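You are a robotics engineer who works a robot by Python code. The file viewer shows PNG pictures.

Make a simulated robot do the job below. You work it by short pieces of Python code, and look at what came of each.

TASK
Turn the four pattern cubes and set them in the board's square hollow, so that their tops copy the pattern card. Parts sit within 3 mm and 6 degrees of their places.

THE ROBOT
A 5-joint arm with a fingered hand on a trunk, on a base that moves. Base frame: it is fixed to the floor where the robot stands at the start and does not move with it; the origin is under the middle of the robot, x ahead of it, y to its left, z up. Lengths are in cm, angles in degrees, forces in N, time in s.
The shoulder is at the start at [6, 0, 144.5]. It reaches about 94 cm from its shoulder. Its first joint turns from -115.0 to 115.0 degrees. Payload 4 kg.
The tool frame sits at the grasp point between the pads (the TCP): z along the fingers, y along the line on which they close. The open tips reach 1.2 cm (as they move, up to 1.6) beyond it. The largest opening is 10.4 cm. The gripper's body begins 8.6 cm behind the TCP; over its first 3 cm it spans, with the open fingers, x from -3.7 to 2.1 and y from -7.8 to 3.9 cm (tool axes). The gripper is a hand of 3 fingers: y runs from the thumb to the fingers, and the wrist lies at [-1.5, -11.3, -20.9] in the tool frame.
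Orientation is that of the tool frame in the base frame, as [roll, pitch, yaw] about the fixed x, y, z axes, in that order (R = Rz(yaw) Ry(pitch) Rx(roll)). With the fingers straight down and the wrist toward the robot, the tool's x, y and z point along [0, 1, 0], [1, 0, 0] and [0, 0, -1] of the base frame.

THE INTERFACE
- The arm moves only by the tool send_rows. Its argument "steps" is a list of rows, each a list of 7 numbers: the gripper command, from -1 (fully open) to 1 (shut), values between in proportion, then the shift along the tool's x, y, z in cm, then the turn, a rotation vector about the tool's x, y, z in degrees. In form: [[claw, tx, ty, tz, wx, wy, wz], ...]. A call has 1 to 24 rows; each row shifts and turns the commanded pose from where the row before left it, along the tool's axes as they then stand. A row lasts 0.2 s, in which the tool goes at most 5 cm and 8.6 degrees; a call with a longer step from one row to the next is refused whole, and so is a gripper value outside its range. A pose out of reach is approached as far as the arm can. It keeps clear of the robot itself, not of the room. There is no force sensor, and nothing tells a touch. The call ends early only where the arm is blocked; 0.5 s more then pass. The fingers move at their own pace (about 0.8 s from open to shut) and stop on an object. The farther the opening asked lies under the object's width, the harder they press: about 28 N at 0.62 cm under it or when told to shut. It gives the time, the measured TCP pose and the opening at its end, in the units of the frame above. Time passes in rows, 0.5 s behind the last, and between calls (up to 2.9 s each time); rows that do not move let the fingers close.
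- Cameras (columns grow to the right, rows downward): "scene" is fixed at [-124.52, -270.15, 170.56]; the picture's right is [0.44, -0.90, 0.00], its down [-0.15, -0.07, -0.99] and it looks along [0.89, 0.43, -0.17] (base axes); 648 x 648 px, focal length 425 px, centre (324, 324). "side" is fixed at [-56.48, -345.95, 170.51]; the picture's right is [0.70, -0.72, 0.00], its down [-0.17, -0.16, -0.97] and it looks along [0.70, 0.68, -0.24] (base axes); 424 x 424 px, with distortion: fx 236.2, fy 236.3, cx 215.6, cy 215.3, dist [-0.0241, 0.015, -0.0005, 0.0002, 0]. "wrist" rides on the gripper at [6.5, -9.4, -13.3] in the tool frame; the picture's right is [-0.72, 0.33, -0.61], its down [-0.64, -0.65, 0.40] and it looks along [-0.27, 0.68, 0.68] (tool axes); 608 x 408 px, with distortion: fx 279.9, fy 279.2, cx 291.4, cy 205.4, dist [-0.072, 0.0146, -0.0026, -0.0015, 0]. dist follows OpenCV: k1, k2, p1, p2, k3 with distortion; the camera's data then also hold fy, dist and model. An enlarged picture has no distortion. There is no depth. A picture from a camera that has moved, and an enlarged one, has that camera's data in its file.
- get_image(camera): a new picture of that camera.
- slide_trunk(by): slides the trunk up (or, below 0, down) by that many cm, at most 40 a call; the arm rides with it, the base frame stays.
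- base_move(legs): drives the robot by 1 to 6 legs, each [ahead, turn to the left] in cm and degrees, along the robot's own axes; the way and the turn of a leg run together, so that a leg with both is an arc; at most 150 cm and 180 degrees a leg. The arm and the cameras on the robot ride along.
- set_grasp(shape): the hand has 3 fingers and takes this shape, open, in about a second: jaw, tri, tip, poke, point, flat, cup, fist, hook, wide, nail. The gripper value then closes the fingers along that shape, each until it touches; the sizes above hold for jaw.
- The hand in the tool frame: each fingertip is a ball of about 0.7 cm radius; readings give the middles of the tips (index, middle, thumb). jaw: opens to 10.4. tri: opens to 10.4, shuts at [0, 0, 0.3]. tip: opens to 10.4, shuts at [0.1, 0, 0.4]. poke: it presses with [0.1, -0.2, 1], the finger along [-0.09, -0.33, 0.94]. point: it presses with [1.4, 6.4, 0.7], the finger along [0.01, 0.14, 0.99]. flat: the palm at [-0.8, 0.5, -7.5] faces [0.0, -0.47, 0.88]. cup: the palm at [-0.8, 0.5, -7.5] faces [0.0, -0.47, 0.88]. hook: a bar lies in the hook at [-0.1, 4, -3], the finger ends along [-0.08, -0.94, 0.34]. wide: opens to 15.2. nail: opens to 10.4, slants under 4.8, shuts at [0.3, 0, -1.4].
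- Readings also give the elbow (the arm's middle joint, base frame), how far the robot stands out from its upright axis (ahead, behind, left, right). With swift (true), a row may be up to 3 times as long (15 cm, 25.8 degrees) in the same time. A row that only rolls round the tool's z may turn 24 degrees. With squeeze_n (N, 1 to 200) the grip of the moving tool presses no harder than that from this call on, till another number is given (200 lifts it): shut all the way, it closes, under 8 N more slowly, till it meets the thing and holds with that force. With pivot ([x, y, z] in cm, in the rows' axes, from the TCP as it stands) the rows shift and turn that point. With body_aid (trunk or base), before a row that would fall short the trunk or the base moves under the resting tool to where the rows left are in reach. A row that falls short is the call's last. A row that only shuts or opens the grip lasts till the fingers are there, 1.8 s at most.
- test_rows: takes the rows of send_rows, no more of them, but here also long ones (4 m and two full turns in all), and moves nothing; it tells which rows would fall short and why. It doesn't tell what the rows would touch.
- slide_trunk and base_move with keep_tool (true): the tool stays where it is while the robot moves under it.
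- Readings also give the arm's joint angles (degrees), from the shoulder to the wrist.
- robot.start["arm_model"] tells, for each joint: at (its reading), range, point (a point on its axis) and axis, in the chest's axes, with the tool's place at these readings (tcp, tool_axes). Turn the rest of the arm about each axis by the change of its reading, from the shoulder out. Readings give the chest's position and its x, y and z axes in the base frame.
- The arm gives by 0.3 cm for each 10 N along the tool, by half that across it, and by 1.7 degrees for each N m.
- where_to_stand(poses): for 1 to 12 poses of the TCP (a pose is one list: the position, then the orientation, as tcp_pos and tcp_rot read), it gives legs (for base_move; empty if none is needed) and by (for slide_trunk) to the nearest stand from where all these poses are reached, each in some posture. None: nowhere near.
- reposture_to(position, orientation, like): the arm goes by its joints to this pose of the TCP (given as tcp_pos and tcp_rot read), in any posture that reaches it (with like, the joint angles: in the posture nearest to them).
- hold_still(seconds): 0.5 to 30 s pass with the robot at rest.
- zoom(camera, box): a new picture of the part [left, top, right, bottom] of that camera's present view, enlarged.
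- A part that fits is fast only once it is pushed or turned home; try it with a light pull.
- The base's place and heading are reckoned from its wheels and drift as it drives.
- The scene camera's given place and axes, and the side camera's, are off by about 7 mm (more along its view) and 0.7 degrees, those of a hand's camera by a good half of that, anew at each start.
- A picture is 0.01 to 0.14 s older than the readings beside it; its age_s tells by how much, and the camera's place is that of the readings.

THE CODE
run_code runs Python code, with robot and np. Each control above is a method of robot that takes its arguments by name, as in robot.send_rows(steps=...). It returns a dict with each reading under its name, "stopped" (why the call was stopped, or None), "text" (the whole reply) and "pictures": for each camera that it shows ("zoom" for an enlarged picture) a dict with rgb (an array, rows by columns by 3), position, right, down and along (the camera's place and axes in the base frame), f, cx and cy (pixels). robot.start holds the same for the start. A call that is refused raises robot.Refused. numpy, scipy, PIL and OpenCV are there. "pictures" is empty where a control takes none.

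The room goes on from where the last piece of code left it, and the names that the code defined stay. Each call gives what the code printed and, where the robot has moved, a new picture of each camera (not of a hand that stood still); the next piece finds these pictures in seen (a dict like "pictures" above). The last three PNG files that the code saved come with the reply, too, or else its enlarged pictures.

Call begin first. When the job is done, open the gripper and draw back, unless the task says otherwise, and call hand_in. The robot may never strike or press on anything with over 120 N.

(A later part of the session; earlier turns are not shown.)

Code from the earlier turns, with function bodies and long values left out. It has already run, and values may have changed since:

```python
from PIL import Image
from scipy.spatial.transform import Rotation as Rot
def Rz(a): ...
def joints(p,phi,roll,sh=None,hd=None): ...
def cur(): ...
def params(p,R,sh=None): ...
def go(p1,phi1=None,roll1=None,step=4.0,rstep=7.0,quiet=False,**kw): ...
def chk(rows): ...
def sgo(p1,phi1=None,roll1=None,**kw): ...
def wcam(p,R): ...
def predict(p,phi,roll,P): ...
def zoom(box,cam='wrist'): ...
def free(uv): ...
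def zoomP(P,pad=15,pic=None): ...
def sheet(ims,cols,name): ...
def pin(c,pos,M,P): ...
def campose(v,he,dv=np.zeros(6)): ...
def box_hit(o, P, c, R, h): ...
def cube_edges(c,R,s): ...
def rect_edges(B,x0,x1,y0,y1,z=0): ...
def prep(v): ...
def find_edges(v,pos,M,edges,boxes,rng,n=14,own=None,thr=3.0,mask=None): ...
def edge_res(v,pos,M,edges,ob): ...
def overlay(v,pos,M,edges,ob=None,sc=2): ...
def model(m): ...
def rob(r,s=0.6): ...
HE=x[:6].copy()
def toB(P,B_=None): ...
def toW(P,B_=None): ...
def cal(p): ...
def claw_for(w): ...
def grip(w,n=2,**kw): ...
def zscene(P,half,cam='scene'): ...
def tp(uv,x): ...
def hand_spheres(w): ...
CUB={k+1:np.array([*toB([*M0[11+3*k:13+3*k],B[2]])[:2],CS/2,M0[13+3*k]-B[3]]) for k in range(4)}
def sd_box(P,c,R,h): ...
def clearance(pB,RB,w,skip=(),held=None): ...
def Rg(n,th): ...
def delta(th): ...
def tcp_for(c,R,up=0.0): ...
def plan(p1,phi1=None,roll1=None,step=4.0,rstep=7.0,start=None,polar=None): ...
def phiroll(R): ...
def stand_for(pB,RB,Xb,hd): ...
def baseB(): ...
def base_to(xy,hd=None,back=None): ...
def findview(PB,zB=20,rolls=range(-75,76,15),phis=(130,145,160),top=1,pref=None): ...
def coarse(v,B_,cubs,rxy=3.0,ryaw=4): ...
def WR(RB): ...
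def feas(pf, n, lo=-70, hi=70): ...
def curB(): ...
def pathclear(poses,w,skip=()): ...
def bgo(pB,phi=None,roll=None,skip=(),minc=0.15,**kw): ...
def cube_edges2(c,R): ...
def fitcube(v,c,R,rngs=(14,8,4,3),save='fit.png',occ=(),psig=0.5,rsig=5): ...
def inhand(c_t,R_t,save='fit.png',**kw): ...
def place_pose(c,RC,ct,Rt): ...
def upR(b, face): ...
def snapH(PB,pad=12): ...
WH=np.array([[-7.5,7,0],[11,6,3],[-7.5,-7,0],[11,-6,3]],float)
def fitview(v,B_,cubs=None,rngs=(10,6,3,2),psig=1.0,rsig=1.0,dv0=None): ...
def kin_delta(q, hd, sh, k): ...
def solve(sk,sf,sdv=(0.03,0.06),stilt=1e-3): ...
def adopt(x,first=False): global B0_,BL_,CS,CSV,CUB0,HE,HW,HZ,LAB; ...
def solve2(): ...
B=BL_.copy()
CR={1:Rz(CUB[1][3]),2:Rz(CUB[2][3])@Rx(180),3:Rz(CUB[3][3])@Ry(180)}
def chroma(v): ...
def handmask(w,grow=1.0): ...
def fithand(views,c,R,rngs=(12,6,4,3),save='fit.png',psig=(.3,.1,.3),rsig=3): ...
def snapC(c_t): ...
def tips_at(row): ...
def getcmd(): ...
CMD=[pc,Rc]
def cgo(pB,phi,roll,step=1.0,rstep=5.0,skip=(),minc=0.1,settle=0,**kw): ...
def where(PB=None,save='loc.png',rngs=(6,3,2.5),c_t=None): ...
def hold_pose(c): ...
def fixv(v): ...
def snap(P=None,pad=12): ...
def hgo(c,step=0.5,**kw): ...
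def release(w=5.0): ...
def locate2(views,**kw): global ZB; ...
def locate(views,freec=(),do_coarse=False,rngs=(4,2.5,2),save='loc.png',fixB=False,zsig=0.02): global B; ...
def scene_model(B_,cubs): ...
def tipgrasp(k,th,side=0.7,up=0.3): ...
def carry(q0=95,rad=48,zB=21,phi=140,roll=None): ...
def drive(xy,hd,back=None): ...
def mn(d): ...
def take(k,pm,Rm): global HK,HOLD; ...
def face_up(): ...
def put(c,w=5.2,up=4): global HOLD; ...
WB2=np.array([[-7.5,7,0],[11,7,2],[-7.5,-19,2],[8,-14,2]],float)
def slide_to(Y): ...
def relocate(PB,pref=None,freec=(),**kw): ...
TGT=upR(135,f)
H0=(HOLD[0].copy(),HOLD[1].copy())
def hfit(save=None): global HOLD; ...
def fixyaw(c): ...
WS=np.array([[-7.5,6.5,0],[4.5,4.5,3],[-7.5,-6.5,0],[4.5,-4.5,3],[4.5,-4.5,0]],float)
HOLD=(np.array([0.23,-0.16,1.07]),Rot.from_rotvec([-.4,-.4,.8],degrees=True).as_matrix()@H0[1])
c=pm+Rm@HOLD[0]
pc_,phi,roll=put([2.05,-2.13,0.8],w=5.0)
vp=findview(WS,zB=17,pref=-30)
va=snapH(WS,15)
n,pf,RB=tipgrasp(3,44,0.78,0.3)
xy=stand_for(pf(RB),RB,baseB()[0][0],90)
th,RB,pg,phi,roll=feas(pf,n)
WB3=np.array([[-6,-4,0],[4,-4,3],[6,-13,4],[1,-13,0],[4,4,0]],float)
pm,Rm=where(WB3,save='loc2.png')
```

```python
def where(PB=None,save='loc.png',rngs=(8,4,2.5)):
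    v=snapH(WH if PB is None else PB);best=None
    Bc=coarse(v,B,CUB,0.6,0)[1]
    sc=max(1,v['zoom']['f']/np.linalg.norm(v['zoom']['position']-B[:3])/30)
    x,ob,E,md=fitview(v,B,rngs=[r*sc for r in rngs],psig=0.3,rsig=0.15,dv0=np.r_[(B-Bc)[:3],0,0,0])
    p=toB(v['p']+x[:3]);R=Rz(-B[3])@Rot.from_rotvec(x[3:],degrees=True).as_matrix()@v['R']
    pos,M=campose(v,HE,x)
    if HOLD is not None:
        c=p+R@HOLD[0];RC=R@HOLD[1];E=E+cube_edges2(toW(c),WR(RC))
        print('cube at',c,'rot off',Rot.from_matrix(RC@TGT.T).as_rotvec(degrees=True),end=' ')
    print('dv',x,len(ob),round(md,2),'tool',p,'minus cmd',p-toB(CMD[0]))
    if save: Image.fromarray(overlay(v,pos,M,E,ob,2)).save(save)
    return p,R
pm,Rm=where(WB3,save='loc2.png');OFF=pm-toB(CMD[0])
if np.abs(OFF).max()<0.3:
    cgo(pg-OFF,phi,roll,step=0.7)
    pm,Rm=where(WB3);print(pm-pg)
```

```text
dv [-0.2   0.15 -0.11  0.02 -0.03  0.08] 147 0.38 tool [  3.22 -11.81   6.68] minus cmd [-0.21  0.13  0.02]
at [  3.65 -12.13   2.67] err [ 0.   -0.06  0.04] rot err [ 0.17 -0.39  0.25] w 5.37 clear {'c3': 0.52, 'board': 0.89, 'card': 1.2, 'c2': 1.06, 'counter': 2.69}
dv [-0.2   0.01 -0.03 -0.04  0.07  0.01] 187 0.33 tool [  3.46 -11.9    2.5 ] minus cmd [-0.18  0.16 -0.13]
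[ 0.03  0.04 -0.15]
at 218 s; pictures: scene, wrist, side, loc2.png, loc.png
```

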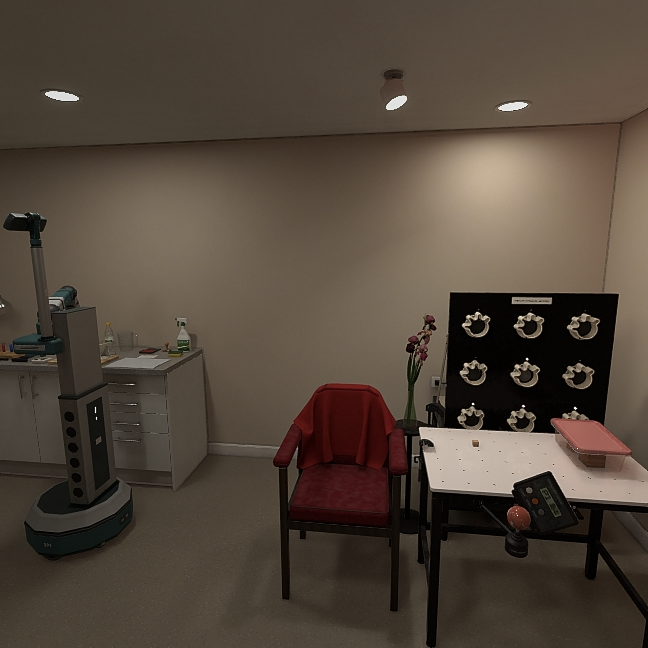

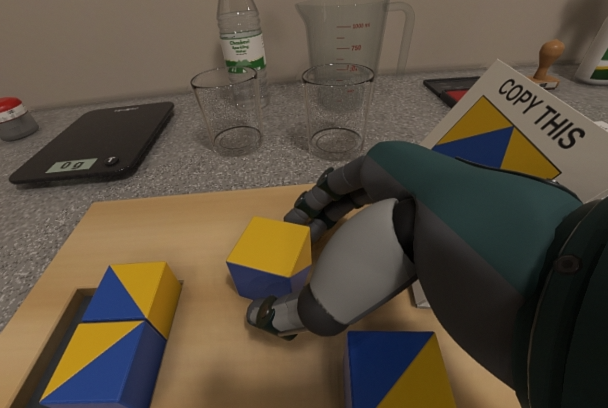

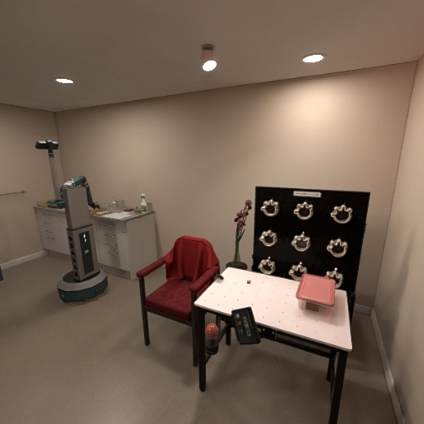

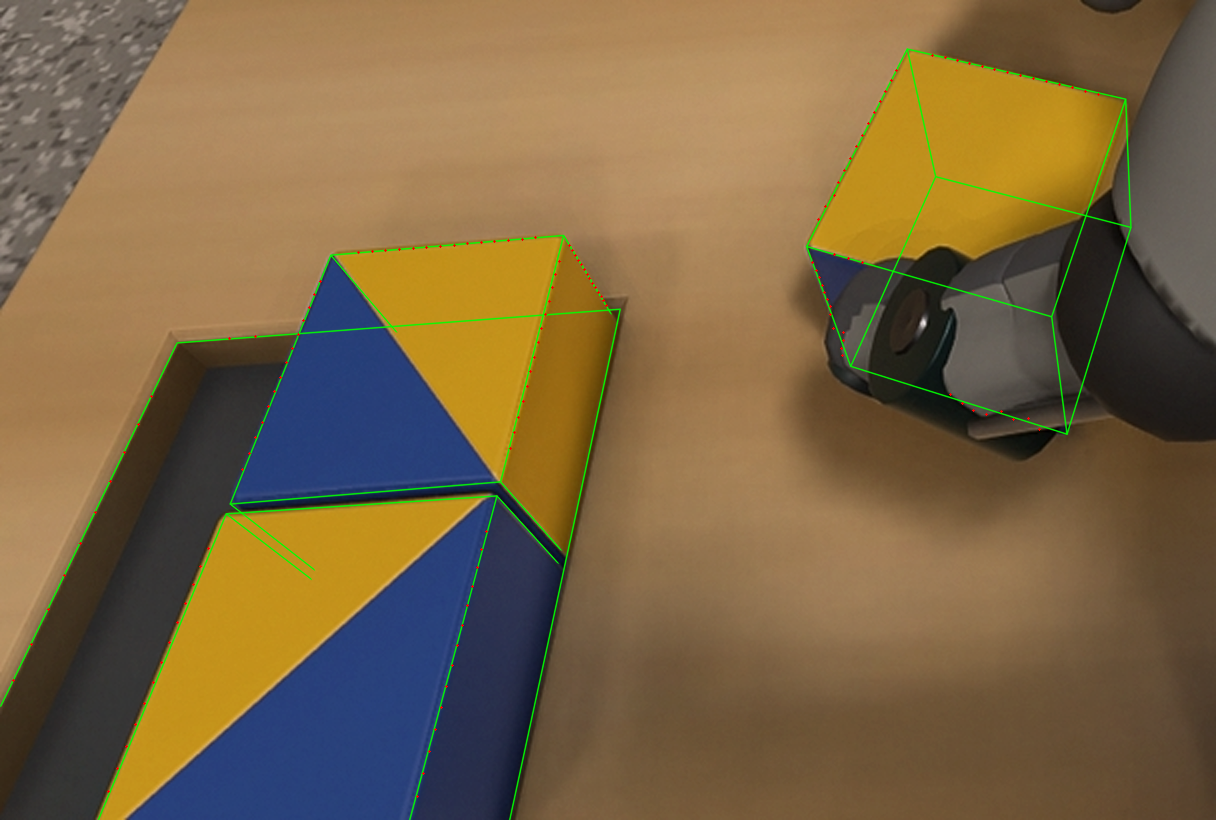

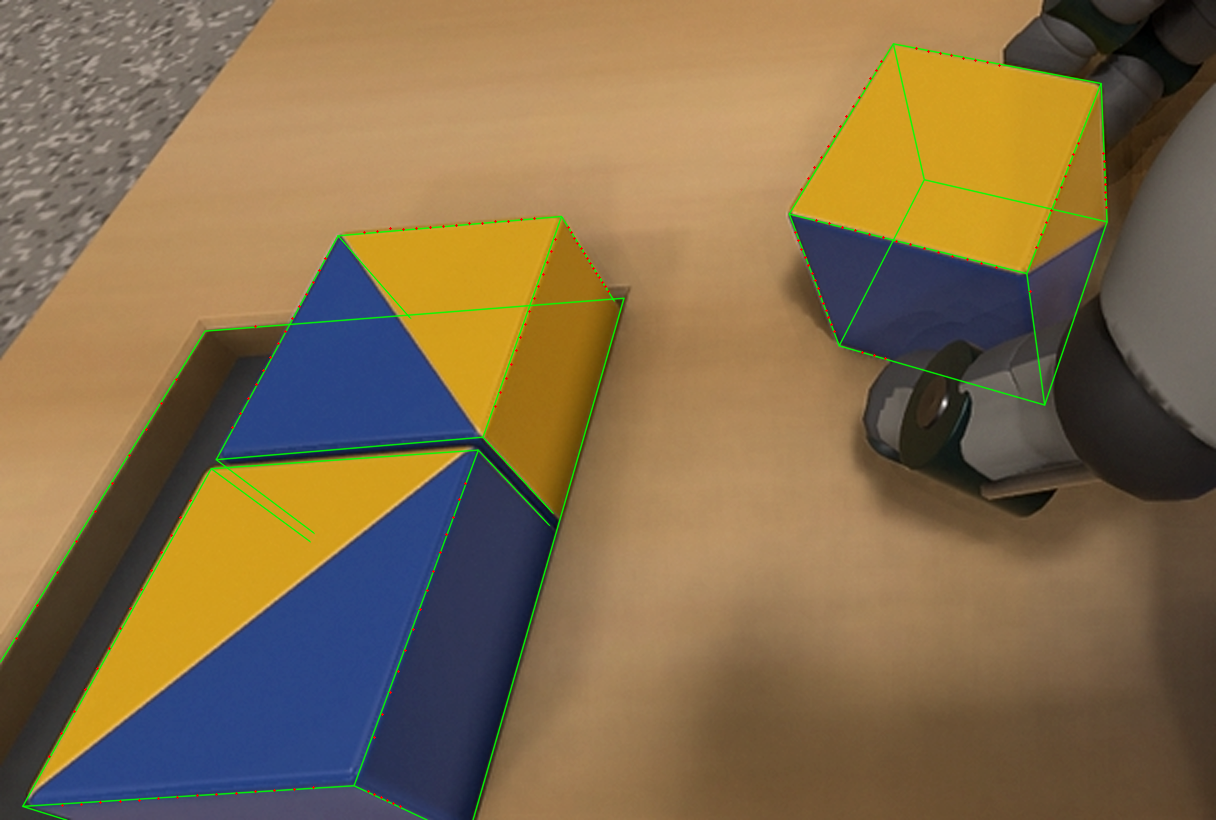

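```python
h1=take(3,pm,Rm);H0=(HOLD[0].copy(),HOLD[1].copy())
pc_=toB(CMD[0]);_,phi,roll,_=params(*CMD)
cgo(np.array([1,-6,21.]),phi,roll,step=3)
cgo(np.array([-1,-4,21.]),128,-59,step=3,rstep=7)
f,b,u=face_up();print(f,b,u);TGT=upR(-135,f);hfit('fit2.png')
pP,RP=place_pose([2.13,2.1,.8],TGT,*HOLD);print(pP,phiroll(RP),clearance(pP,RP,3.4),clearance(pP,RP,4.9))
xy=stand_for(pP,RP,-54,52);print(xy)
carry(95,54,21,135)
drive(xy,52)
```

```text
before [ 0.27 -0.02  0.97]
grip 0 -> 3.57 [[0.64, 2.43, 0.43], [-1.13, 2.57, 0.35], [0.04, -2.61, 0.34]] None
at [  3.59 -12.1    4.67] err [-0.06 -0.03  0.04] rot err [ 0.07 -0.24 -0.16] w 3.47 clear {'board': 1.56, 'card': 1.58, 'c2': 1.61}
at [  3.65 -12.1   11.55] err [ 0.   -0.03 -0.08] rot err [ 0.07 -0.25 -0.14] w 3.47 clear {}
hand fit d [ 0.01  0.02 -0.02 -0.43 -0.01 -0.16] c [ 0.29 -0.06  0.95] n [173] med 0.35
at [ 1.02 -6.17 21.  ] err [ 0.02 -0.17 -0.  ] rot err [ 0.05 -0.12 -0.12] w 3.45 clear {}
at [-1.06 -4.03 21.05] err [-0.06 -0.03  0.05] rot err [-0.08 -0.03 -0.08] w 3.45 clear {}
-1 -55.97673454630918 -0.9977463805151217
hand fit d [-0.01  0.01  0.04 -0.2  -0.16  0.54] c [ 0.28 -0.04  1.  ] n [171] med 0.2
   since ref [-0.01  0.01  0.04] [-0.2  -0.16  0.54] 226.4 [[0.64, 2.43, 0.43], [-1.11, 2.38, 0.31], [0.04, -2.61, 0.34]]
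[2.19 2.61 1.7 ] (np.float64(-43.771069042480626), np.float64(124.58494613474682), np.float64(-59.875170816277745)) {'board': 0.26, 'counter': 2.06, 'c4': 1.85, 'c1': 1.17} {'board': 0.26, 'counter': 2.06, 'c4': 1.85, 'c1': 1.58}
[-54.    51.34]
at [  0.06 -43.97  20.92] err [ 0.19 -0.19 -0.08] rot err [-0.2  -0.25 -0.05] w 3.42 clear {}
legs [[ 96.4    0.  ]
 [  0.   -38.04]]
None (array([-54.2 ,  49.23]), np.float64(51.56810263687282)) [-4.06, 57.96, 67.1]
t 236.5 tcp [ 46.18  37.9  113.94] rpy [-170.3, 37.5, 114.5] az,phi,roll,oop [-25.49 134.83 -59.33   0.2 ] w 3.5 q [92.7, 29.1, 0.0, 123.0, 0.0, -17.3, -59.2] chest [-4.13, 57.66, 134.54] hd 67.44 stopped None
at 237 s; pictures: scene, wrist, side, fit.png, fit2.png
```

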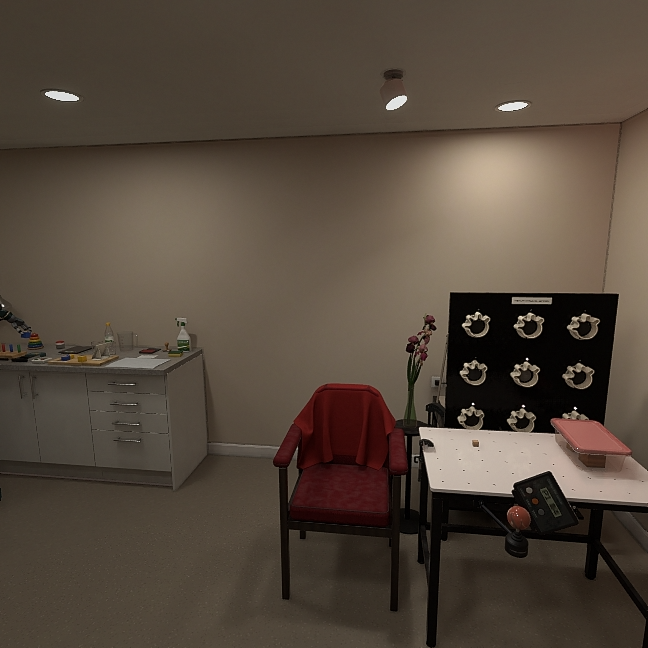

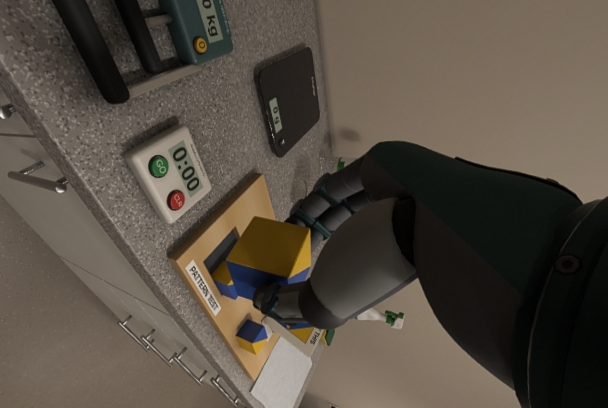

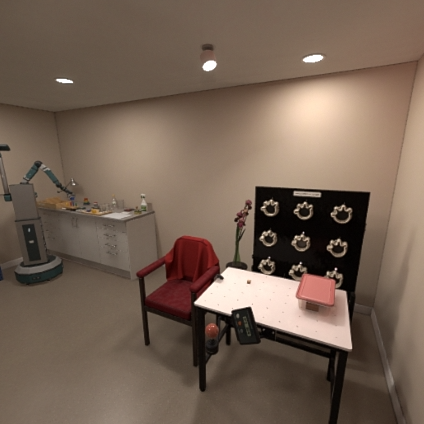

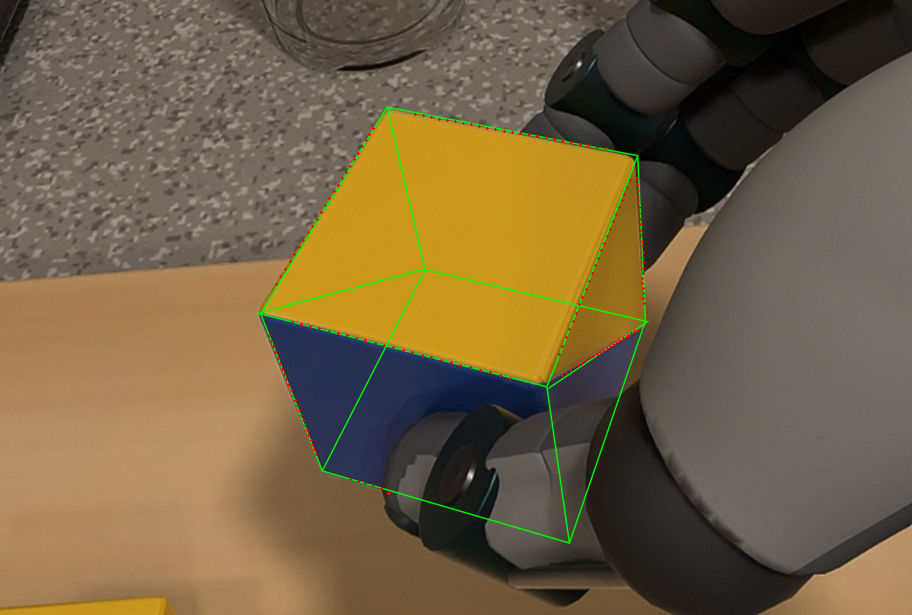

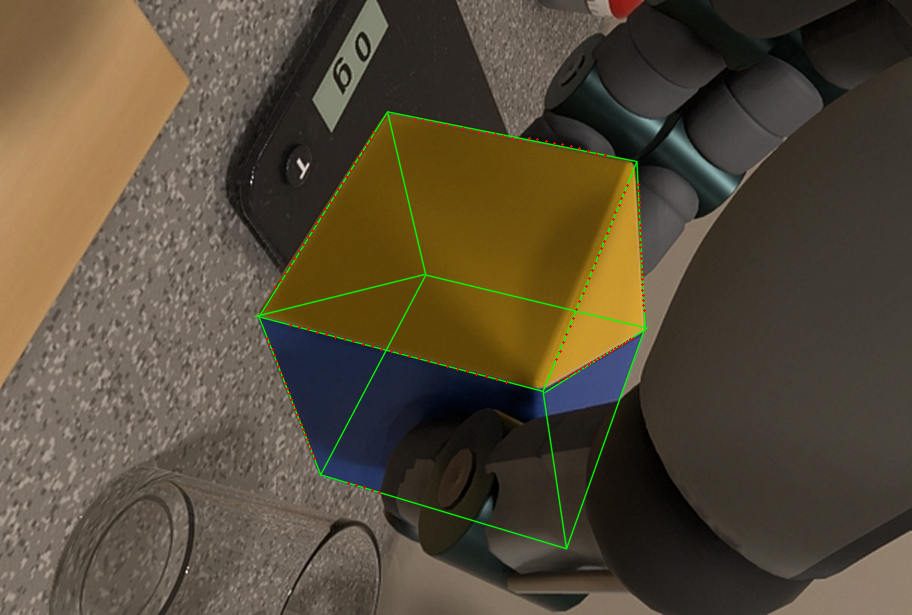

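```python
cgo(np.array([4,-2,17.]),132,-52,step=4,rstep=7)
va=snapH(WS,25);locate([va],do_coarse=True,save='loc2.png')
hfit()
p_,phi,roll,ye,R_=hold_pose([2.13,2.1,.8]);print(p_,phi,roll,'yaw err',ye,clearance(p_,R_,3.4),joints(toW(p_),phi,roll),fixyaw([2.13,2.1,.8]))
```

```text
at [ 4.02 -1.91 17.08] err [0.02 0.09 0.08] rot err [-0.12 -0.22  0.1 ] w 3.52 clear {}
coarse 10.94 [ 0.24 -2.88  0.   -0.5 ]
B [61.67 22.26 93.1  15.5 ] dB [ 0.2  -2.88  0.   -0.37] n [285] med 0.2 {}
hand fit d [-0.09  0.    0.01  0.48  1.02 -0.85] c [ 0.19 -0.04  1.01] n [166] med 0.2
   since ref [-0.1   0.01  0.06] [ 0.28  0.86 -0.3 ] 238.5 [[0.65, 2.41, 0.26], [-1.11, 2.4, 0.39], [-0.16, -2.6, 0.26]]
[2.17 2.7  1.63] 123.1995251636631 -59.9788484874959 yaw err 0.128546445622697 {'board': 0.23, 'counter': 2.03, 'timer': 2.9, 'c4': 1.94, 'c1': 1.25} [ 95.96  78.85   0.    66.97   0.   -22.63 -59.98] 0.17021082474921115
at 239 s; pictures: scene, wrist, side, loc2.png
```

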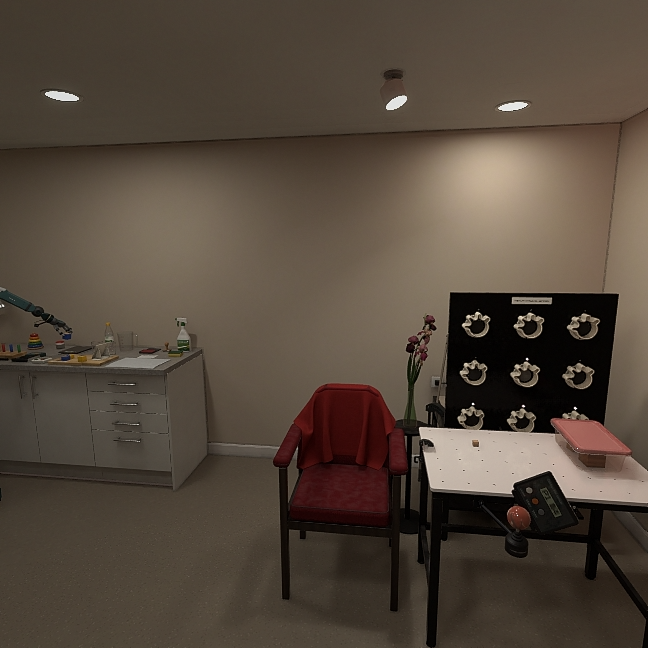

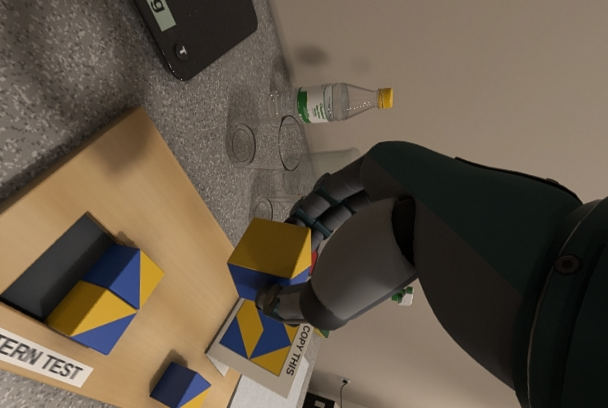

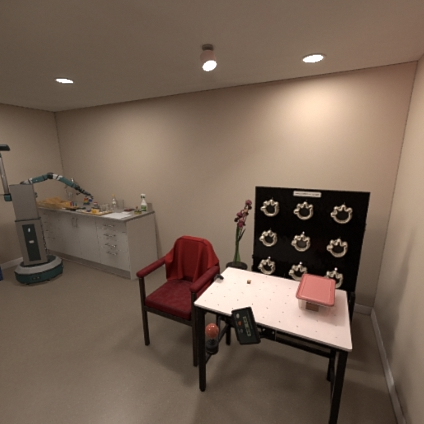

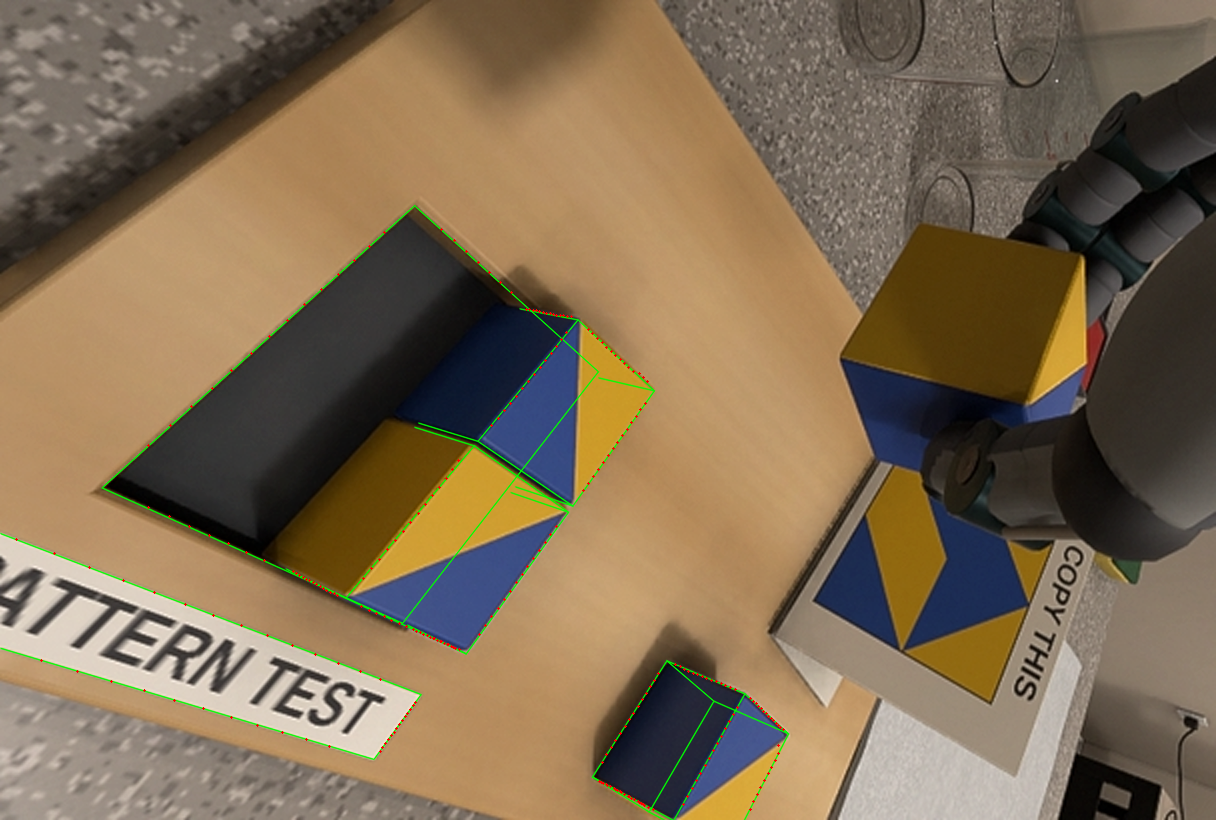

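```python
OFF=np.zeros(3);hgo([1.85,2.3,12],step=2);hgo([1.85,2.3,5.6],step=1.2)
hfit();pm,Rm=where(WS,save='loc2.png');OFF=pm-toB(CMD[0])
if np.abs(OFF).max()<0.35:
    hgo([1.85,2.2,2.5],step=0.6);hfit('fit.png');pm,Rm=where(WS)
```

```text
at [ 1.88  2.92 12.92] err [-0.01  0.01  0.08] rot err [-0.05 -0.05 -0.03] w 3.49 clear {}
at [1.95 2.91 6.44] err [0.06 0.   0.  ] rot err [-0.05 -0.17  0.16] w 3.49 clear {}
hand fit d [ 0.05 -0.   -0.02 -0.53 -0.09  0.88] c [ 0.24 -0.04  0.99] n [170] med 0.27
   since ref [-0.04  0.01  0.03] [-0.26  0.77  0.58] 241.6 [[0.59, 2.45, 0.44], [-1.11, 2.4, 0.39], [0.01, -2.65, 0.32]]
cube at [1.87 2.35 5.49] rot off [-0.14 -1.19  0.05] dv [-0.    0.03 -0.01 -0.03 -0.06  0.06] 209 0.3 tool [1.91 2.9  6.34] minus cmd [ 0.02 -0.   -0.09]
at [1.77 2.73 3.44] err [-0.12 -0.02 -0.01] rot err [-0.   -0.04  0.17] w 3.49 clear {'c4': 2.01, 'c1': 1.55, 'board': 2.0}
hand fit d [ 0.02 -0.09 -0.04  1.14  0.05  0.52] c [ 0.26 -0.13  0.95] n [170] med 0.35
   since ref [-0.03 -0.07 -0.  ] [0.88 0.81 1.11] 243.0 [[0.59, 2.45, 0.44], [-1.11, 2.4, 0.39], [0.01, -2.65, 0.32]]
cube at [1.71 2.19 2.46] rot off [ 0.    0.32 -0.88] dv [ 0.09 -0.05 -0.14 -0.09 -0.08  0.08] 175 0.26 tool [1.84 2.7  3.3 ] minus cmd [-0.04 -0.05 -0.14]
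at 243 s; pictures: scene, wrist, side, loc2.png, fit.png, loc.png
```

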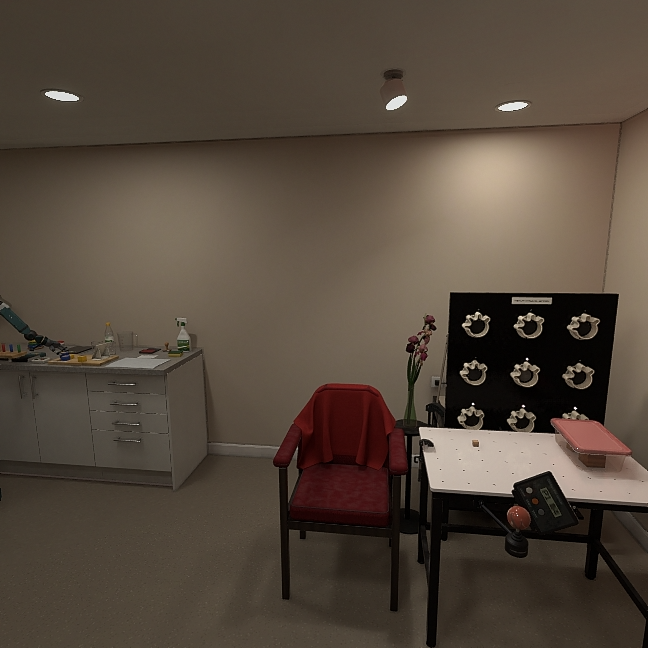

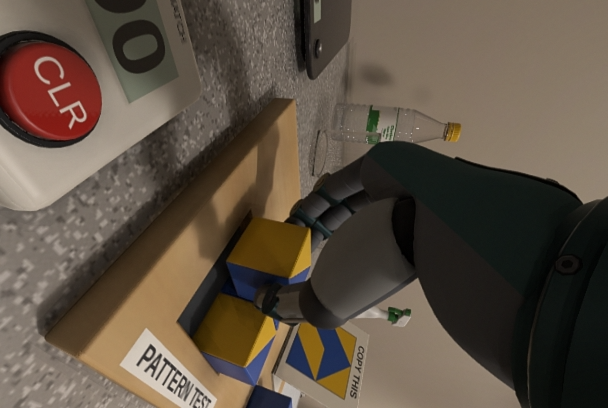

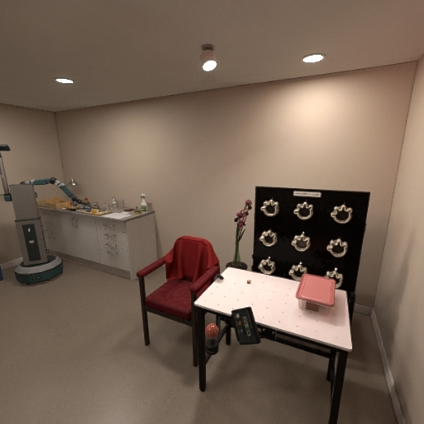

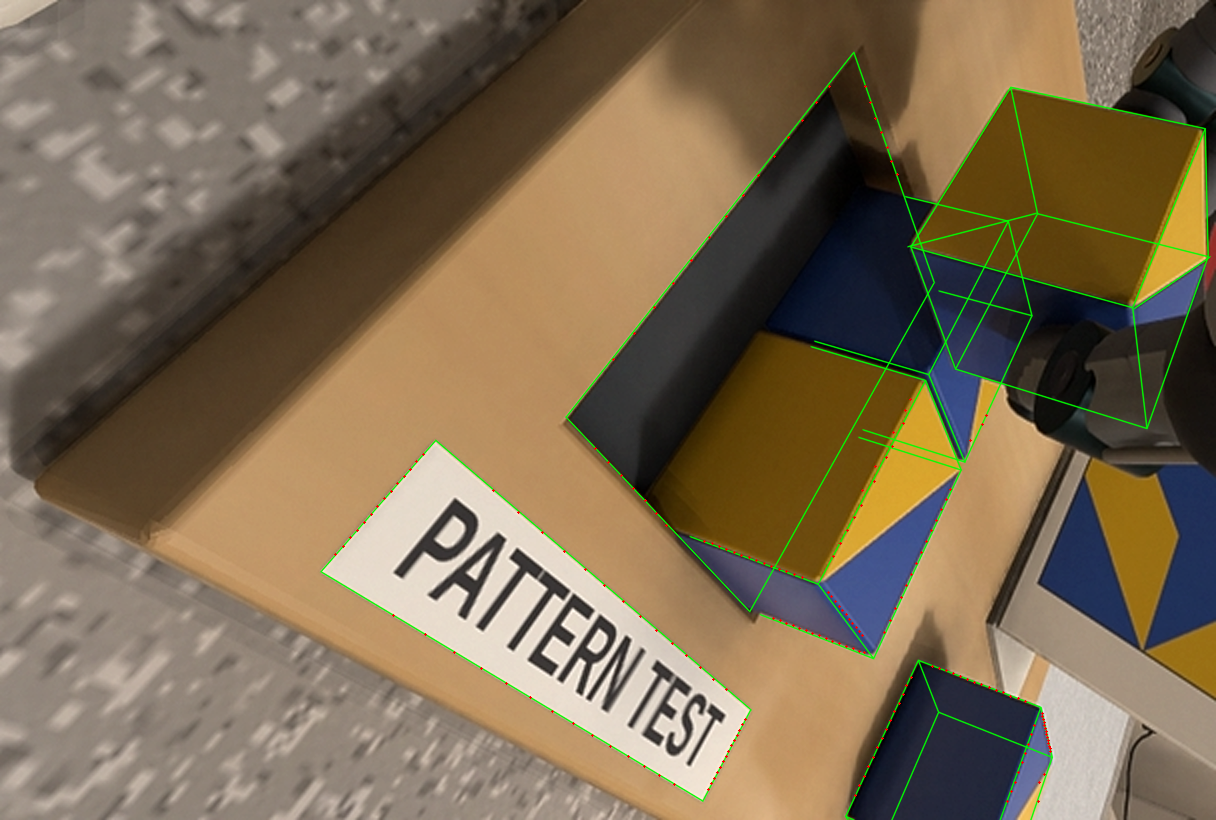

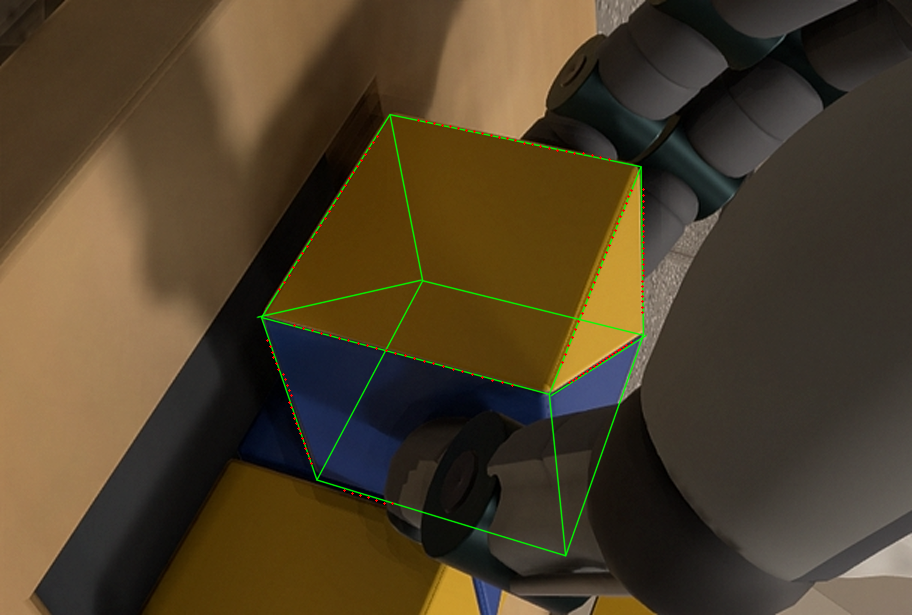

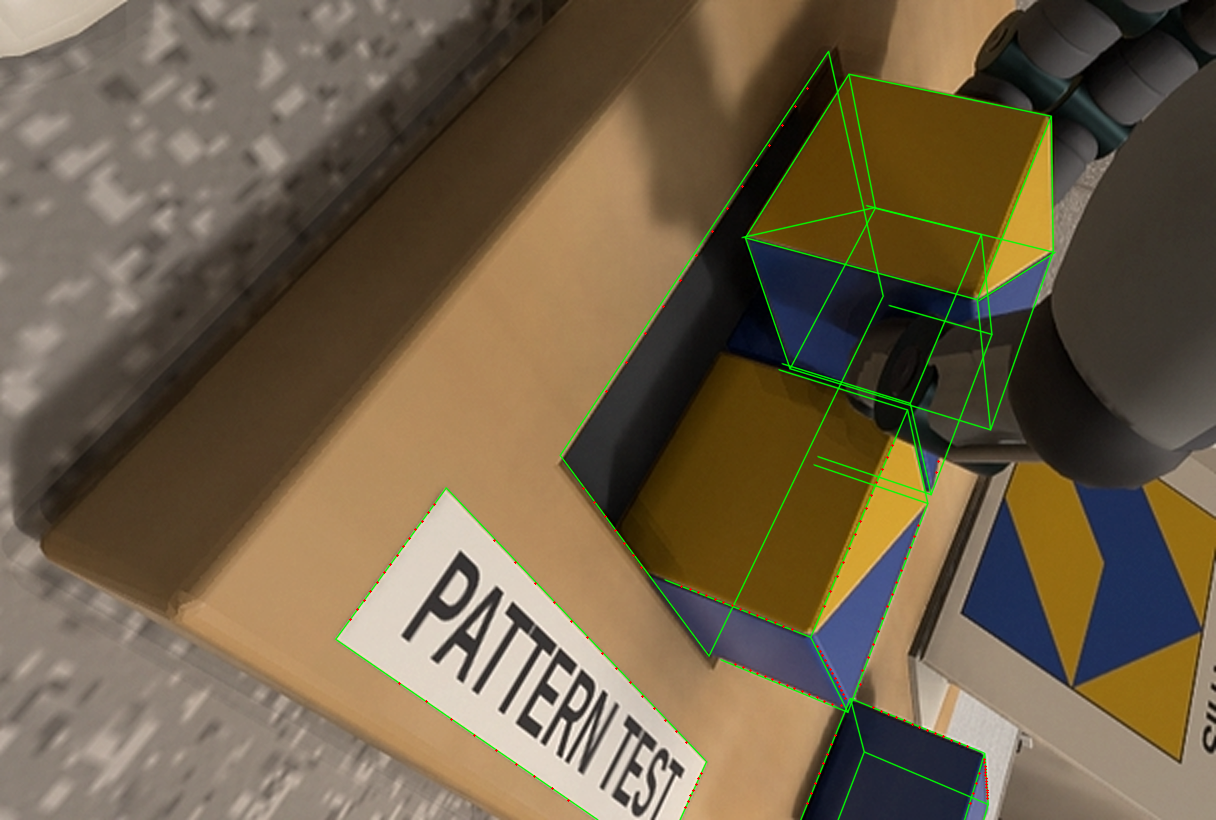

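```python
HOLD=(np.array([0.24,-0.06,0.98]),Rot.from_rotvec([0.1,.8,.6],degrees=True).as_matrix()@H0[1])
OFF=pm-toB(CMD[0]);hgo([1.85,2.0,2.35],step=0.2);pm,Rm=where(WS,save=None);OFF=pm-toB(CMD[0]);c=pm+Rm@HOLD[0]
if abs(c[1]-2.0)<0.1:
    hgo([1.85,2.0,1.05],step=0.2,minc=0);pm,Rm=where(WS,save=None);OFF=pm-toB(CMD[0]);hfit('fit.png')
    print('camera height',toB(cal(seen['wrist'])['position']),toB(cal(robot.get_image(camera='wrist')['pictures']['wrist'])['position']))
    pm,Rm=where(WS)
```

```text
at [2.   2.57 3.37] err [ 0.04 -0.02  0.02] rot err [ 0.25 -0.13  0.17] w 3.49 clear {'board': 1.91, 'c4': 1.85, 'c1': 1.39}
cube at [1.89 2.04 2.35] rot off [0.01 0.03 0.03] dv [ 0.08 -0.03 -0.07 -0.05 -0.14  0.04] 166 0.25 tool [1.95 2.58 3.2 ] minus cmd [-0.   -0.01 -0.14]
at [2.04 2.47 2.03] err [ 0.11 -0.09 -0.02] rot err [ 0.18 -0.21  0.17] w 3.49 clear {'board': 0.61, 'c4': 1.79, 'c1': 1.05, 'counter': 2.41}
cube at [1.89 1.94 1.06] rot off [-0.05  0.04 -0.01] dv [ 0.1  -0.02 -0.07 -0.05 -0.12  0.07] 139 0.29 tool [1.96 2.48 1.91] minus cmd [ 0.03 -0.07 -0.14]
hand fit d [ 0.   -0.01  0.04  0.36  0.34  0.22] c [ 0.24 -0.07  1.02] n [139] med 0.24
   since ref [-0.04 -0.01  0.06] [0.46 1.14 0.82] 245.2 [[0.59, 2.45, 0.44], [-1.11, 2.4, 0.39], [0.01, -2.65, 0.32]]
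camera height [-7.93 17.14  8.21] [-7.83 16.91  6.72]
cube at [1.88 1.91 1.03] rot off [ 0.29  0.13 -0.42] dv [ 0.1  -0.02 -0.07 -0.05 -0.12  0.07] 137 0.29 tool [1.96 2.48 1.91] minus cmd [ 0.03 -0.07 -0.14]
at 245 s; pictures: scene, wrist, side, fit.png, loc.png
```

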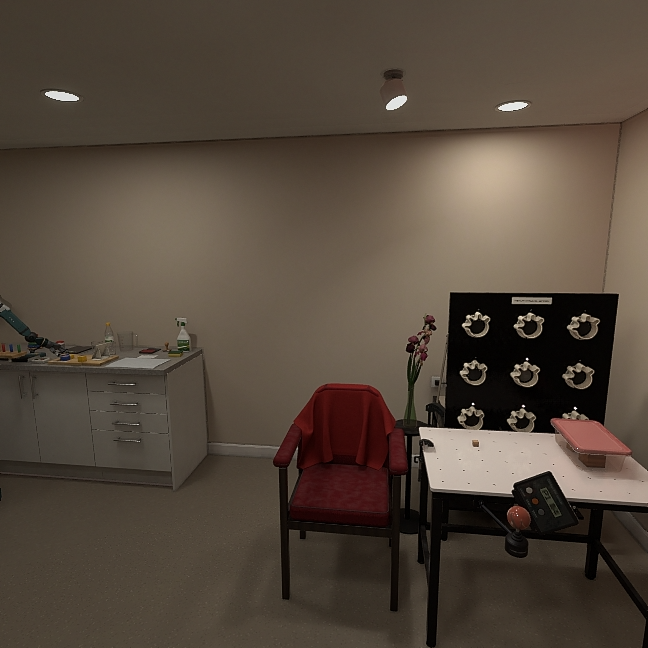

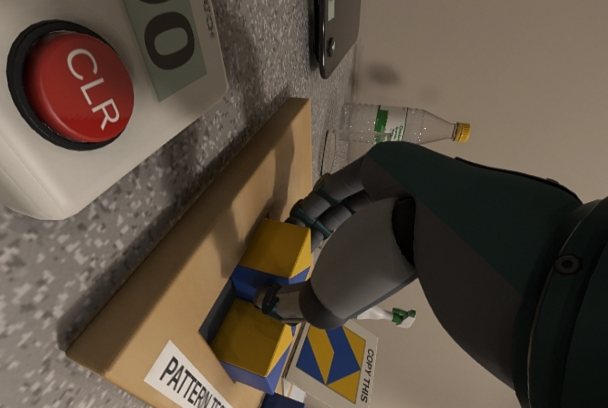

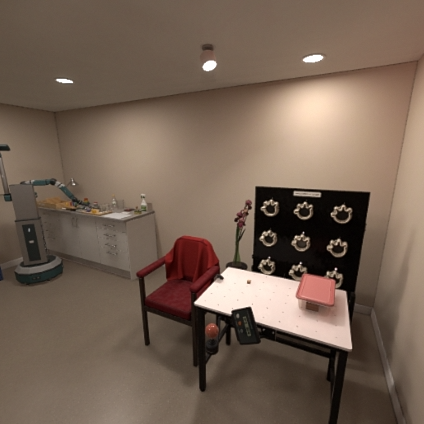

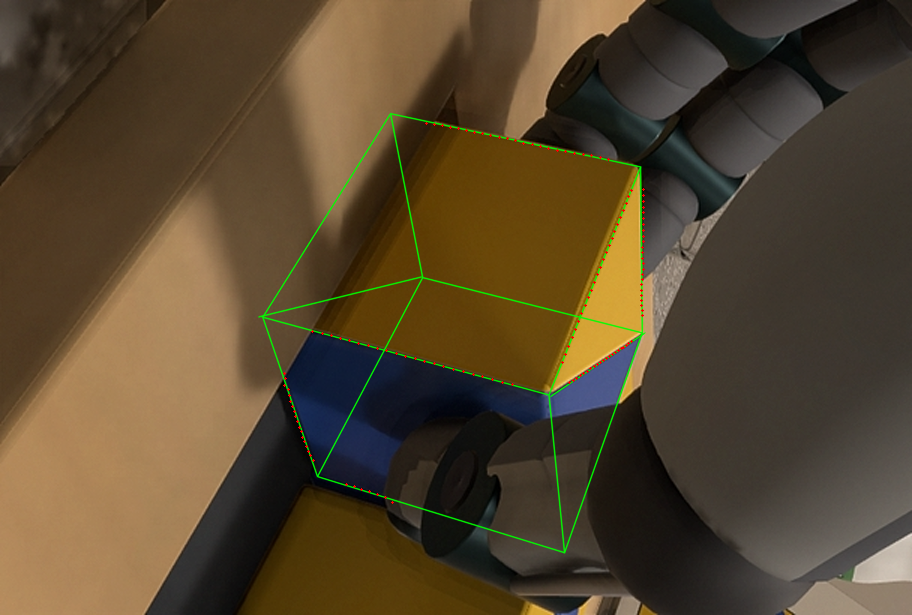

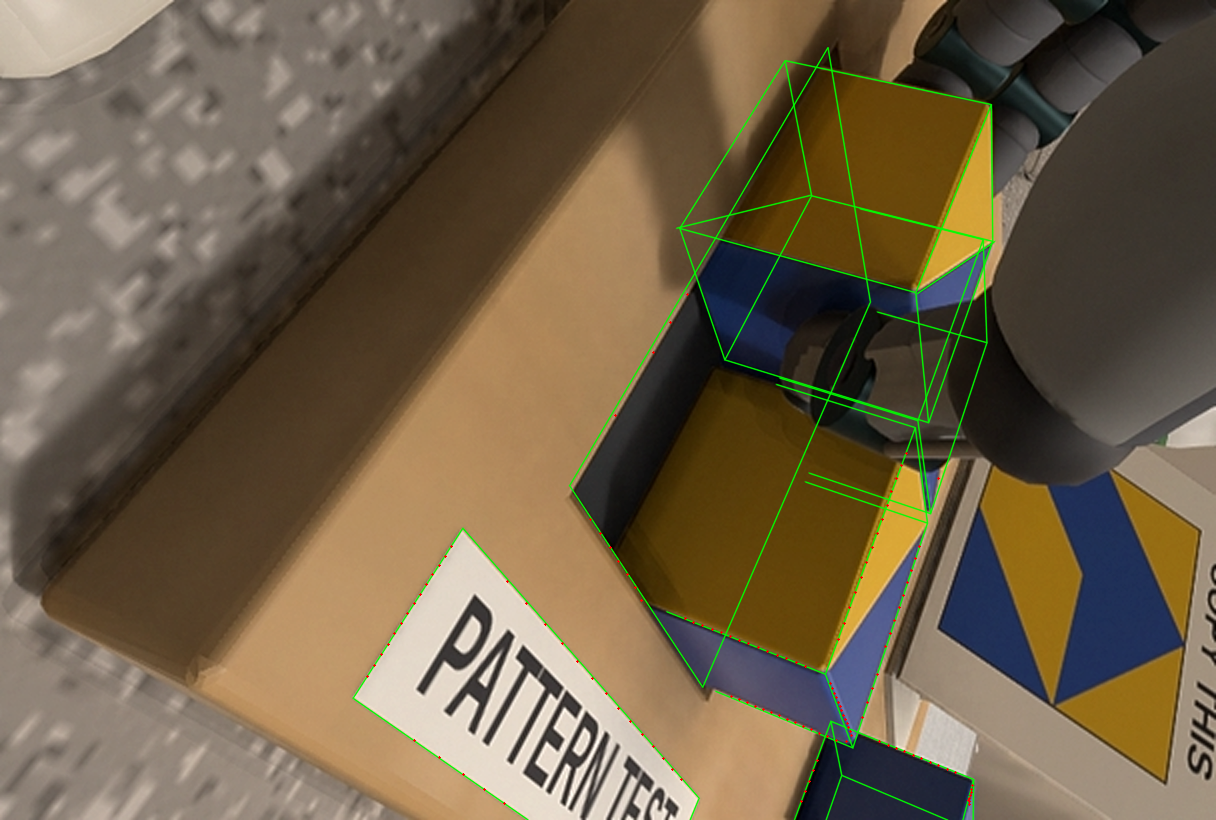

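```python
OFF=pm-toB(CMD[0]);hgo([2.17,2.02,0.9],step=0.15,minc=0);pm,Rm=where(WS,save=None)
pc_,phi,roll=put([2.13,2.0,0.8],w=5.0);CUB[3][3]=0;CR[3]=TGT.copy()
cgo(pc_+[0,0,15],phi,roll,step=3)
vp=findview(WS,zB=16,pref=0);print(toB(vp[0]),vp[1:])
cgo(toB(vp[0]),*vp[1:],step=4,rstep=7)
va=snapH(WS,15);locate([va],freec=(1,3,4),do_coarse=True,rngs=(5,3,2))
```

```text
at [2.11 2.64 1.93] err [-0.09 -0.04  0.02] rot err [ 0.13 -0.03  0.09] w 3.49 clear {'board': 0.48, 'counter': 2.28, 'c4': 1.82, 'c1': 1.12}
cube at [2.1  2.02 0.86] rot off [ 0.   -0.06 -0.17] dv [ 0.09 -0.05 -0.2  -0.12 -0.16  0.04] 128 0.29 tool [2.16 2.6  1.73] minus cmd [-0.04 -0.07 -0.18]
released 4.9 None
at [2.22 2.72 6.12] err [0.01 0.05 0.21] rot err [ 0.13 -0.02  0.09] w 4.94 clear {'board': 1.14, 'counter': 2.94, 'c4': 1.88, 'c1': 1.68, 'c3': 0.46}
at [ 2.14  2.67 17.06] err [-0.06 -0.    0.15] rot err [ 0.13 -0.08  0.17] w 4.94 clear {'c3': 2.93}
[-0.3 -0.9 16. ] (145, -30)
at [-0.28 -0.84 16.07] err [0.02 0.06 0.07] rot err [ 0.06 -0.02  0.07] w 4.94 clear {}
coarse 10.09 [0.  0.  0.  0.5]
B [61.72 22.18 93.1  15.52] dB [ 0.05 -0.08 -0.01  0.02] n [292] med 0.2 {1: array([ 1.95, -2.14,  0.8 , -0.41]), 3: array([2.12, 2.1 , 0.8 , 0.04]), 4: array([-2.23, -2.13,  0.8 ,  2.11])}
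at 253 s; pictures: scene, wrist, side, loc.png
```

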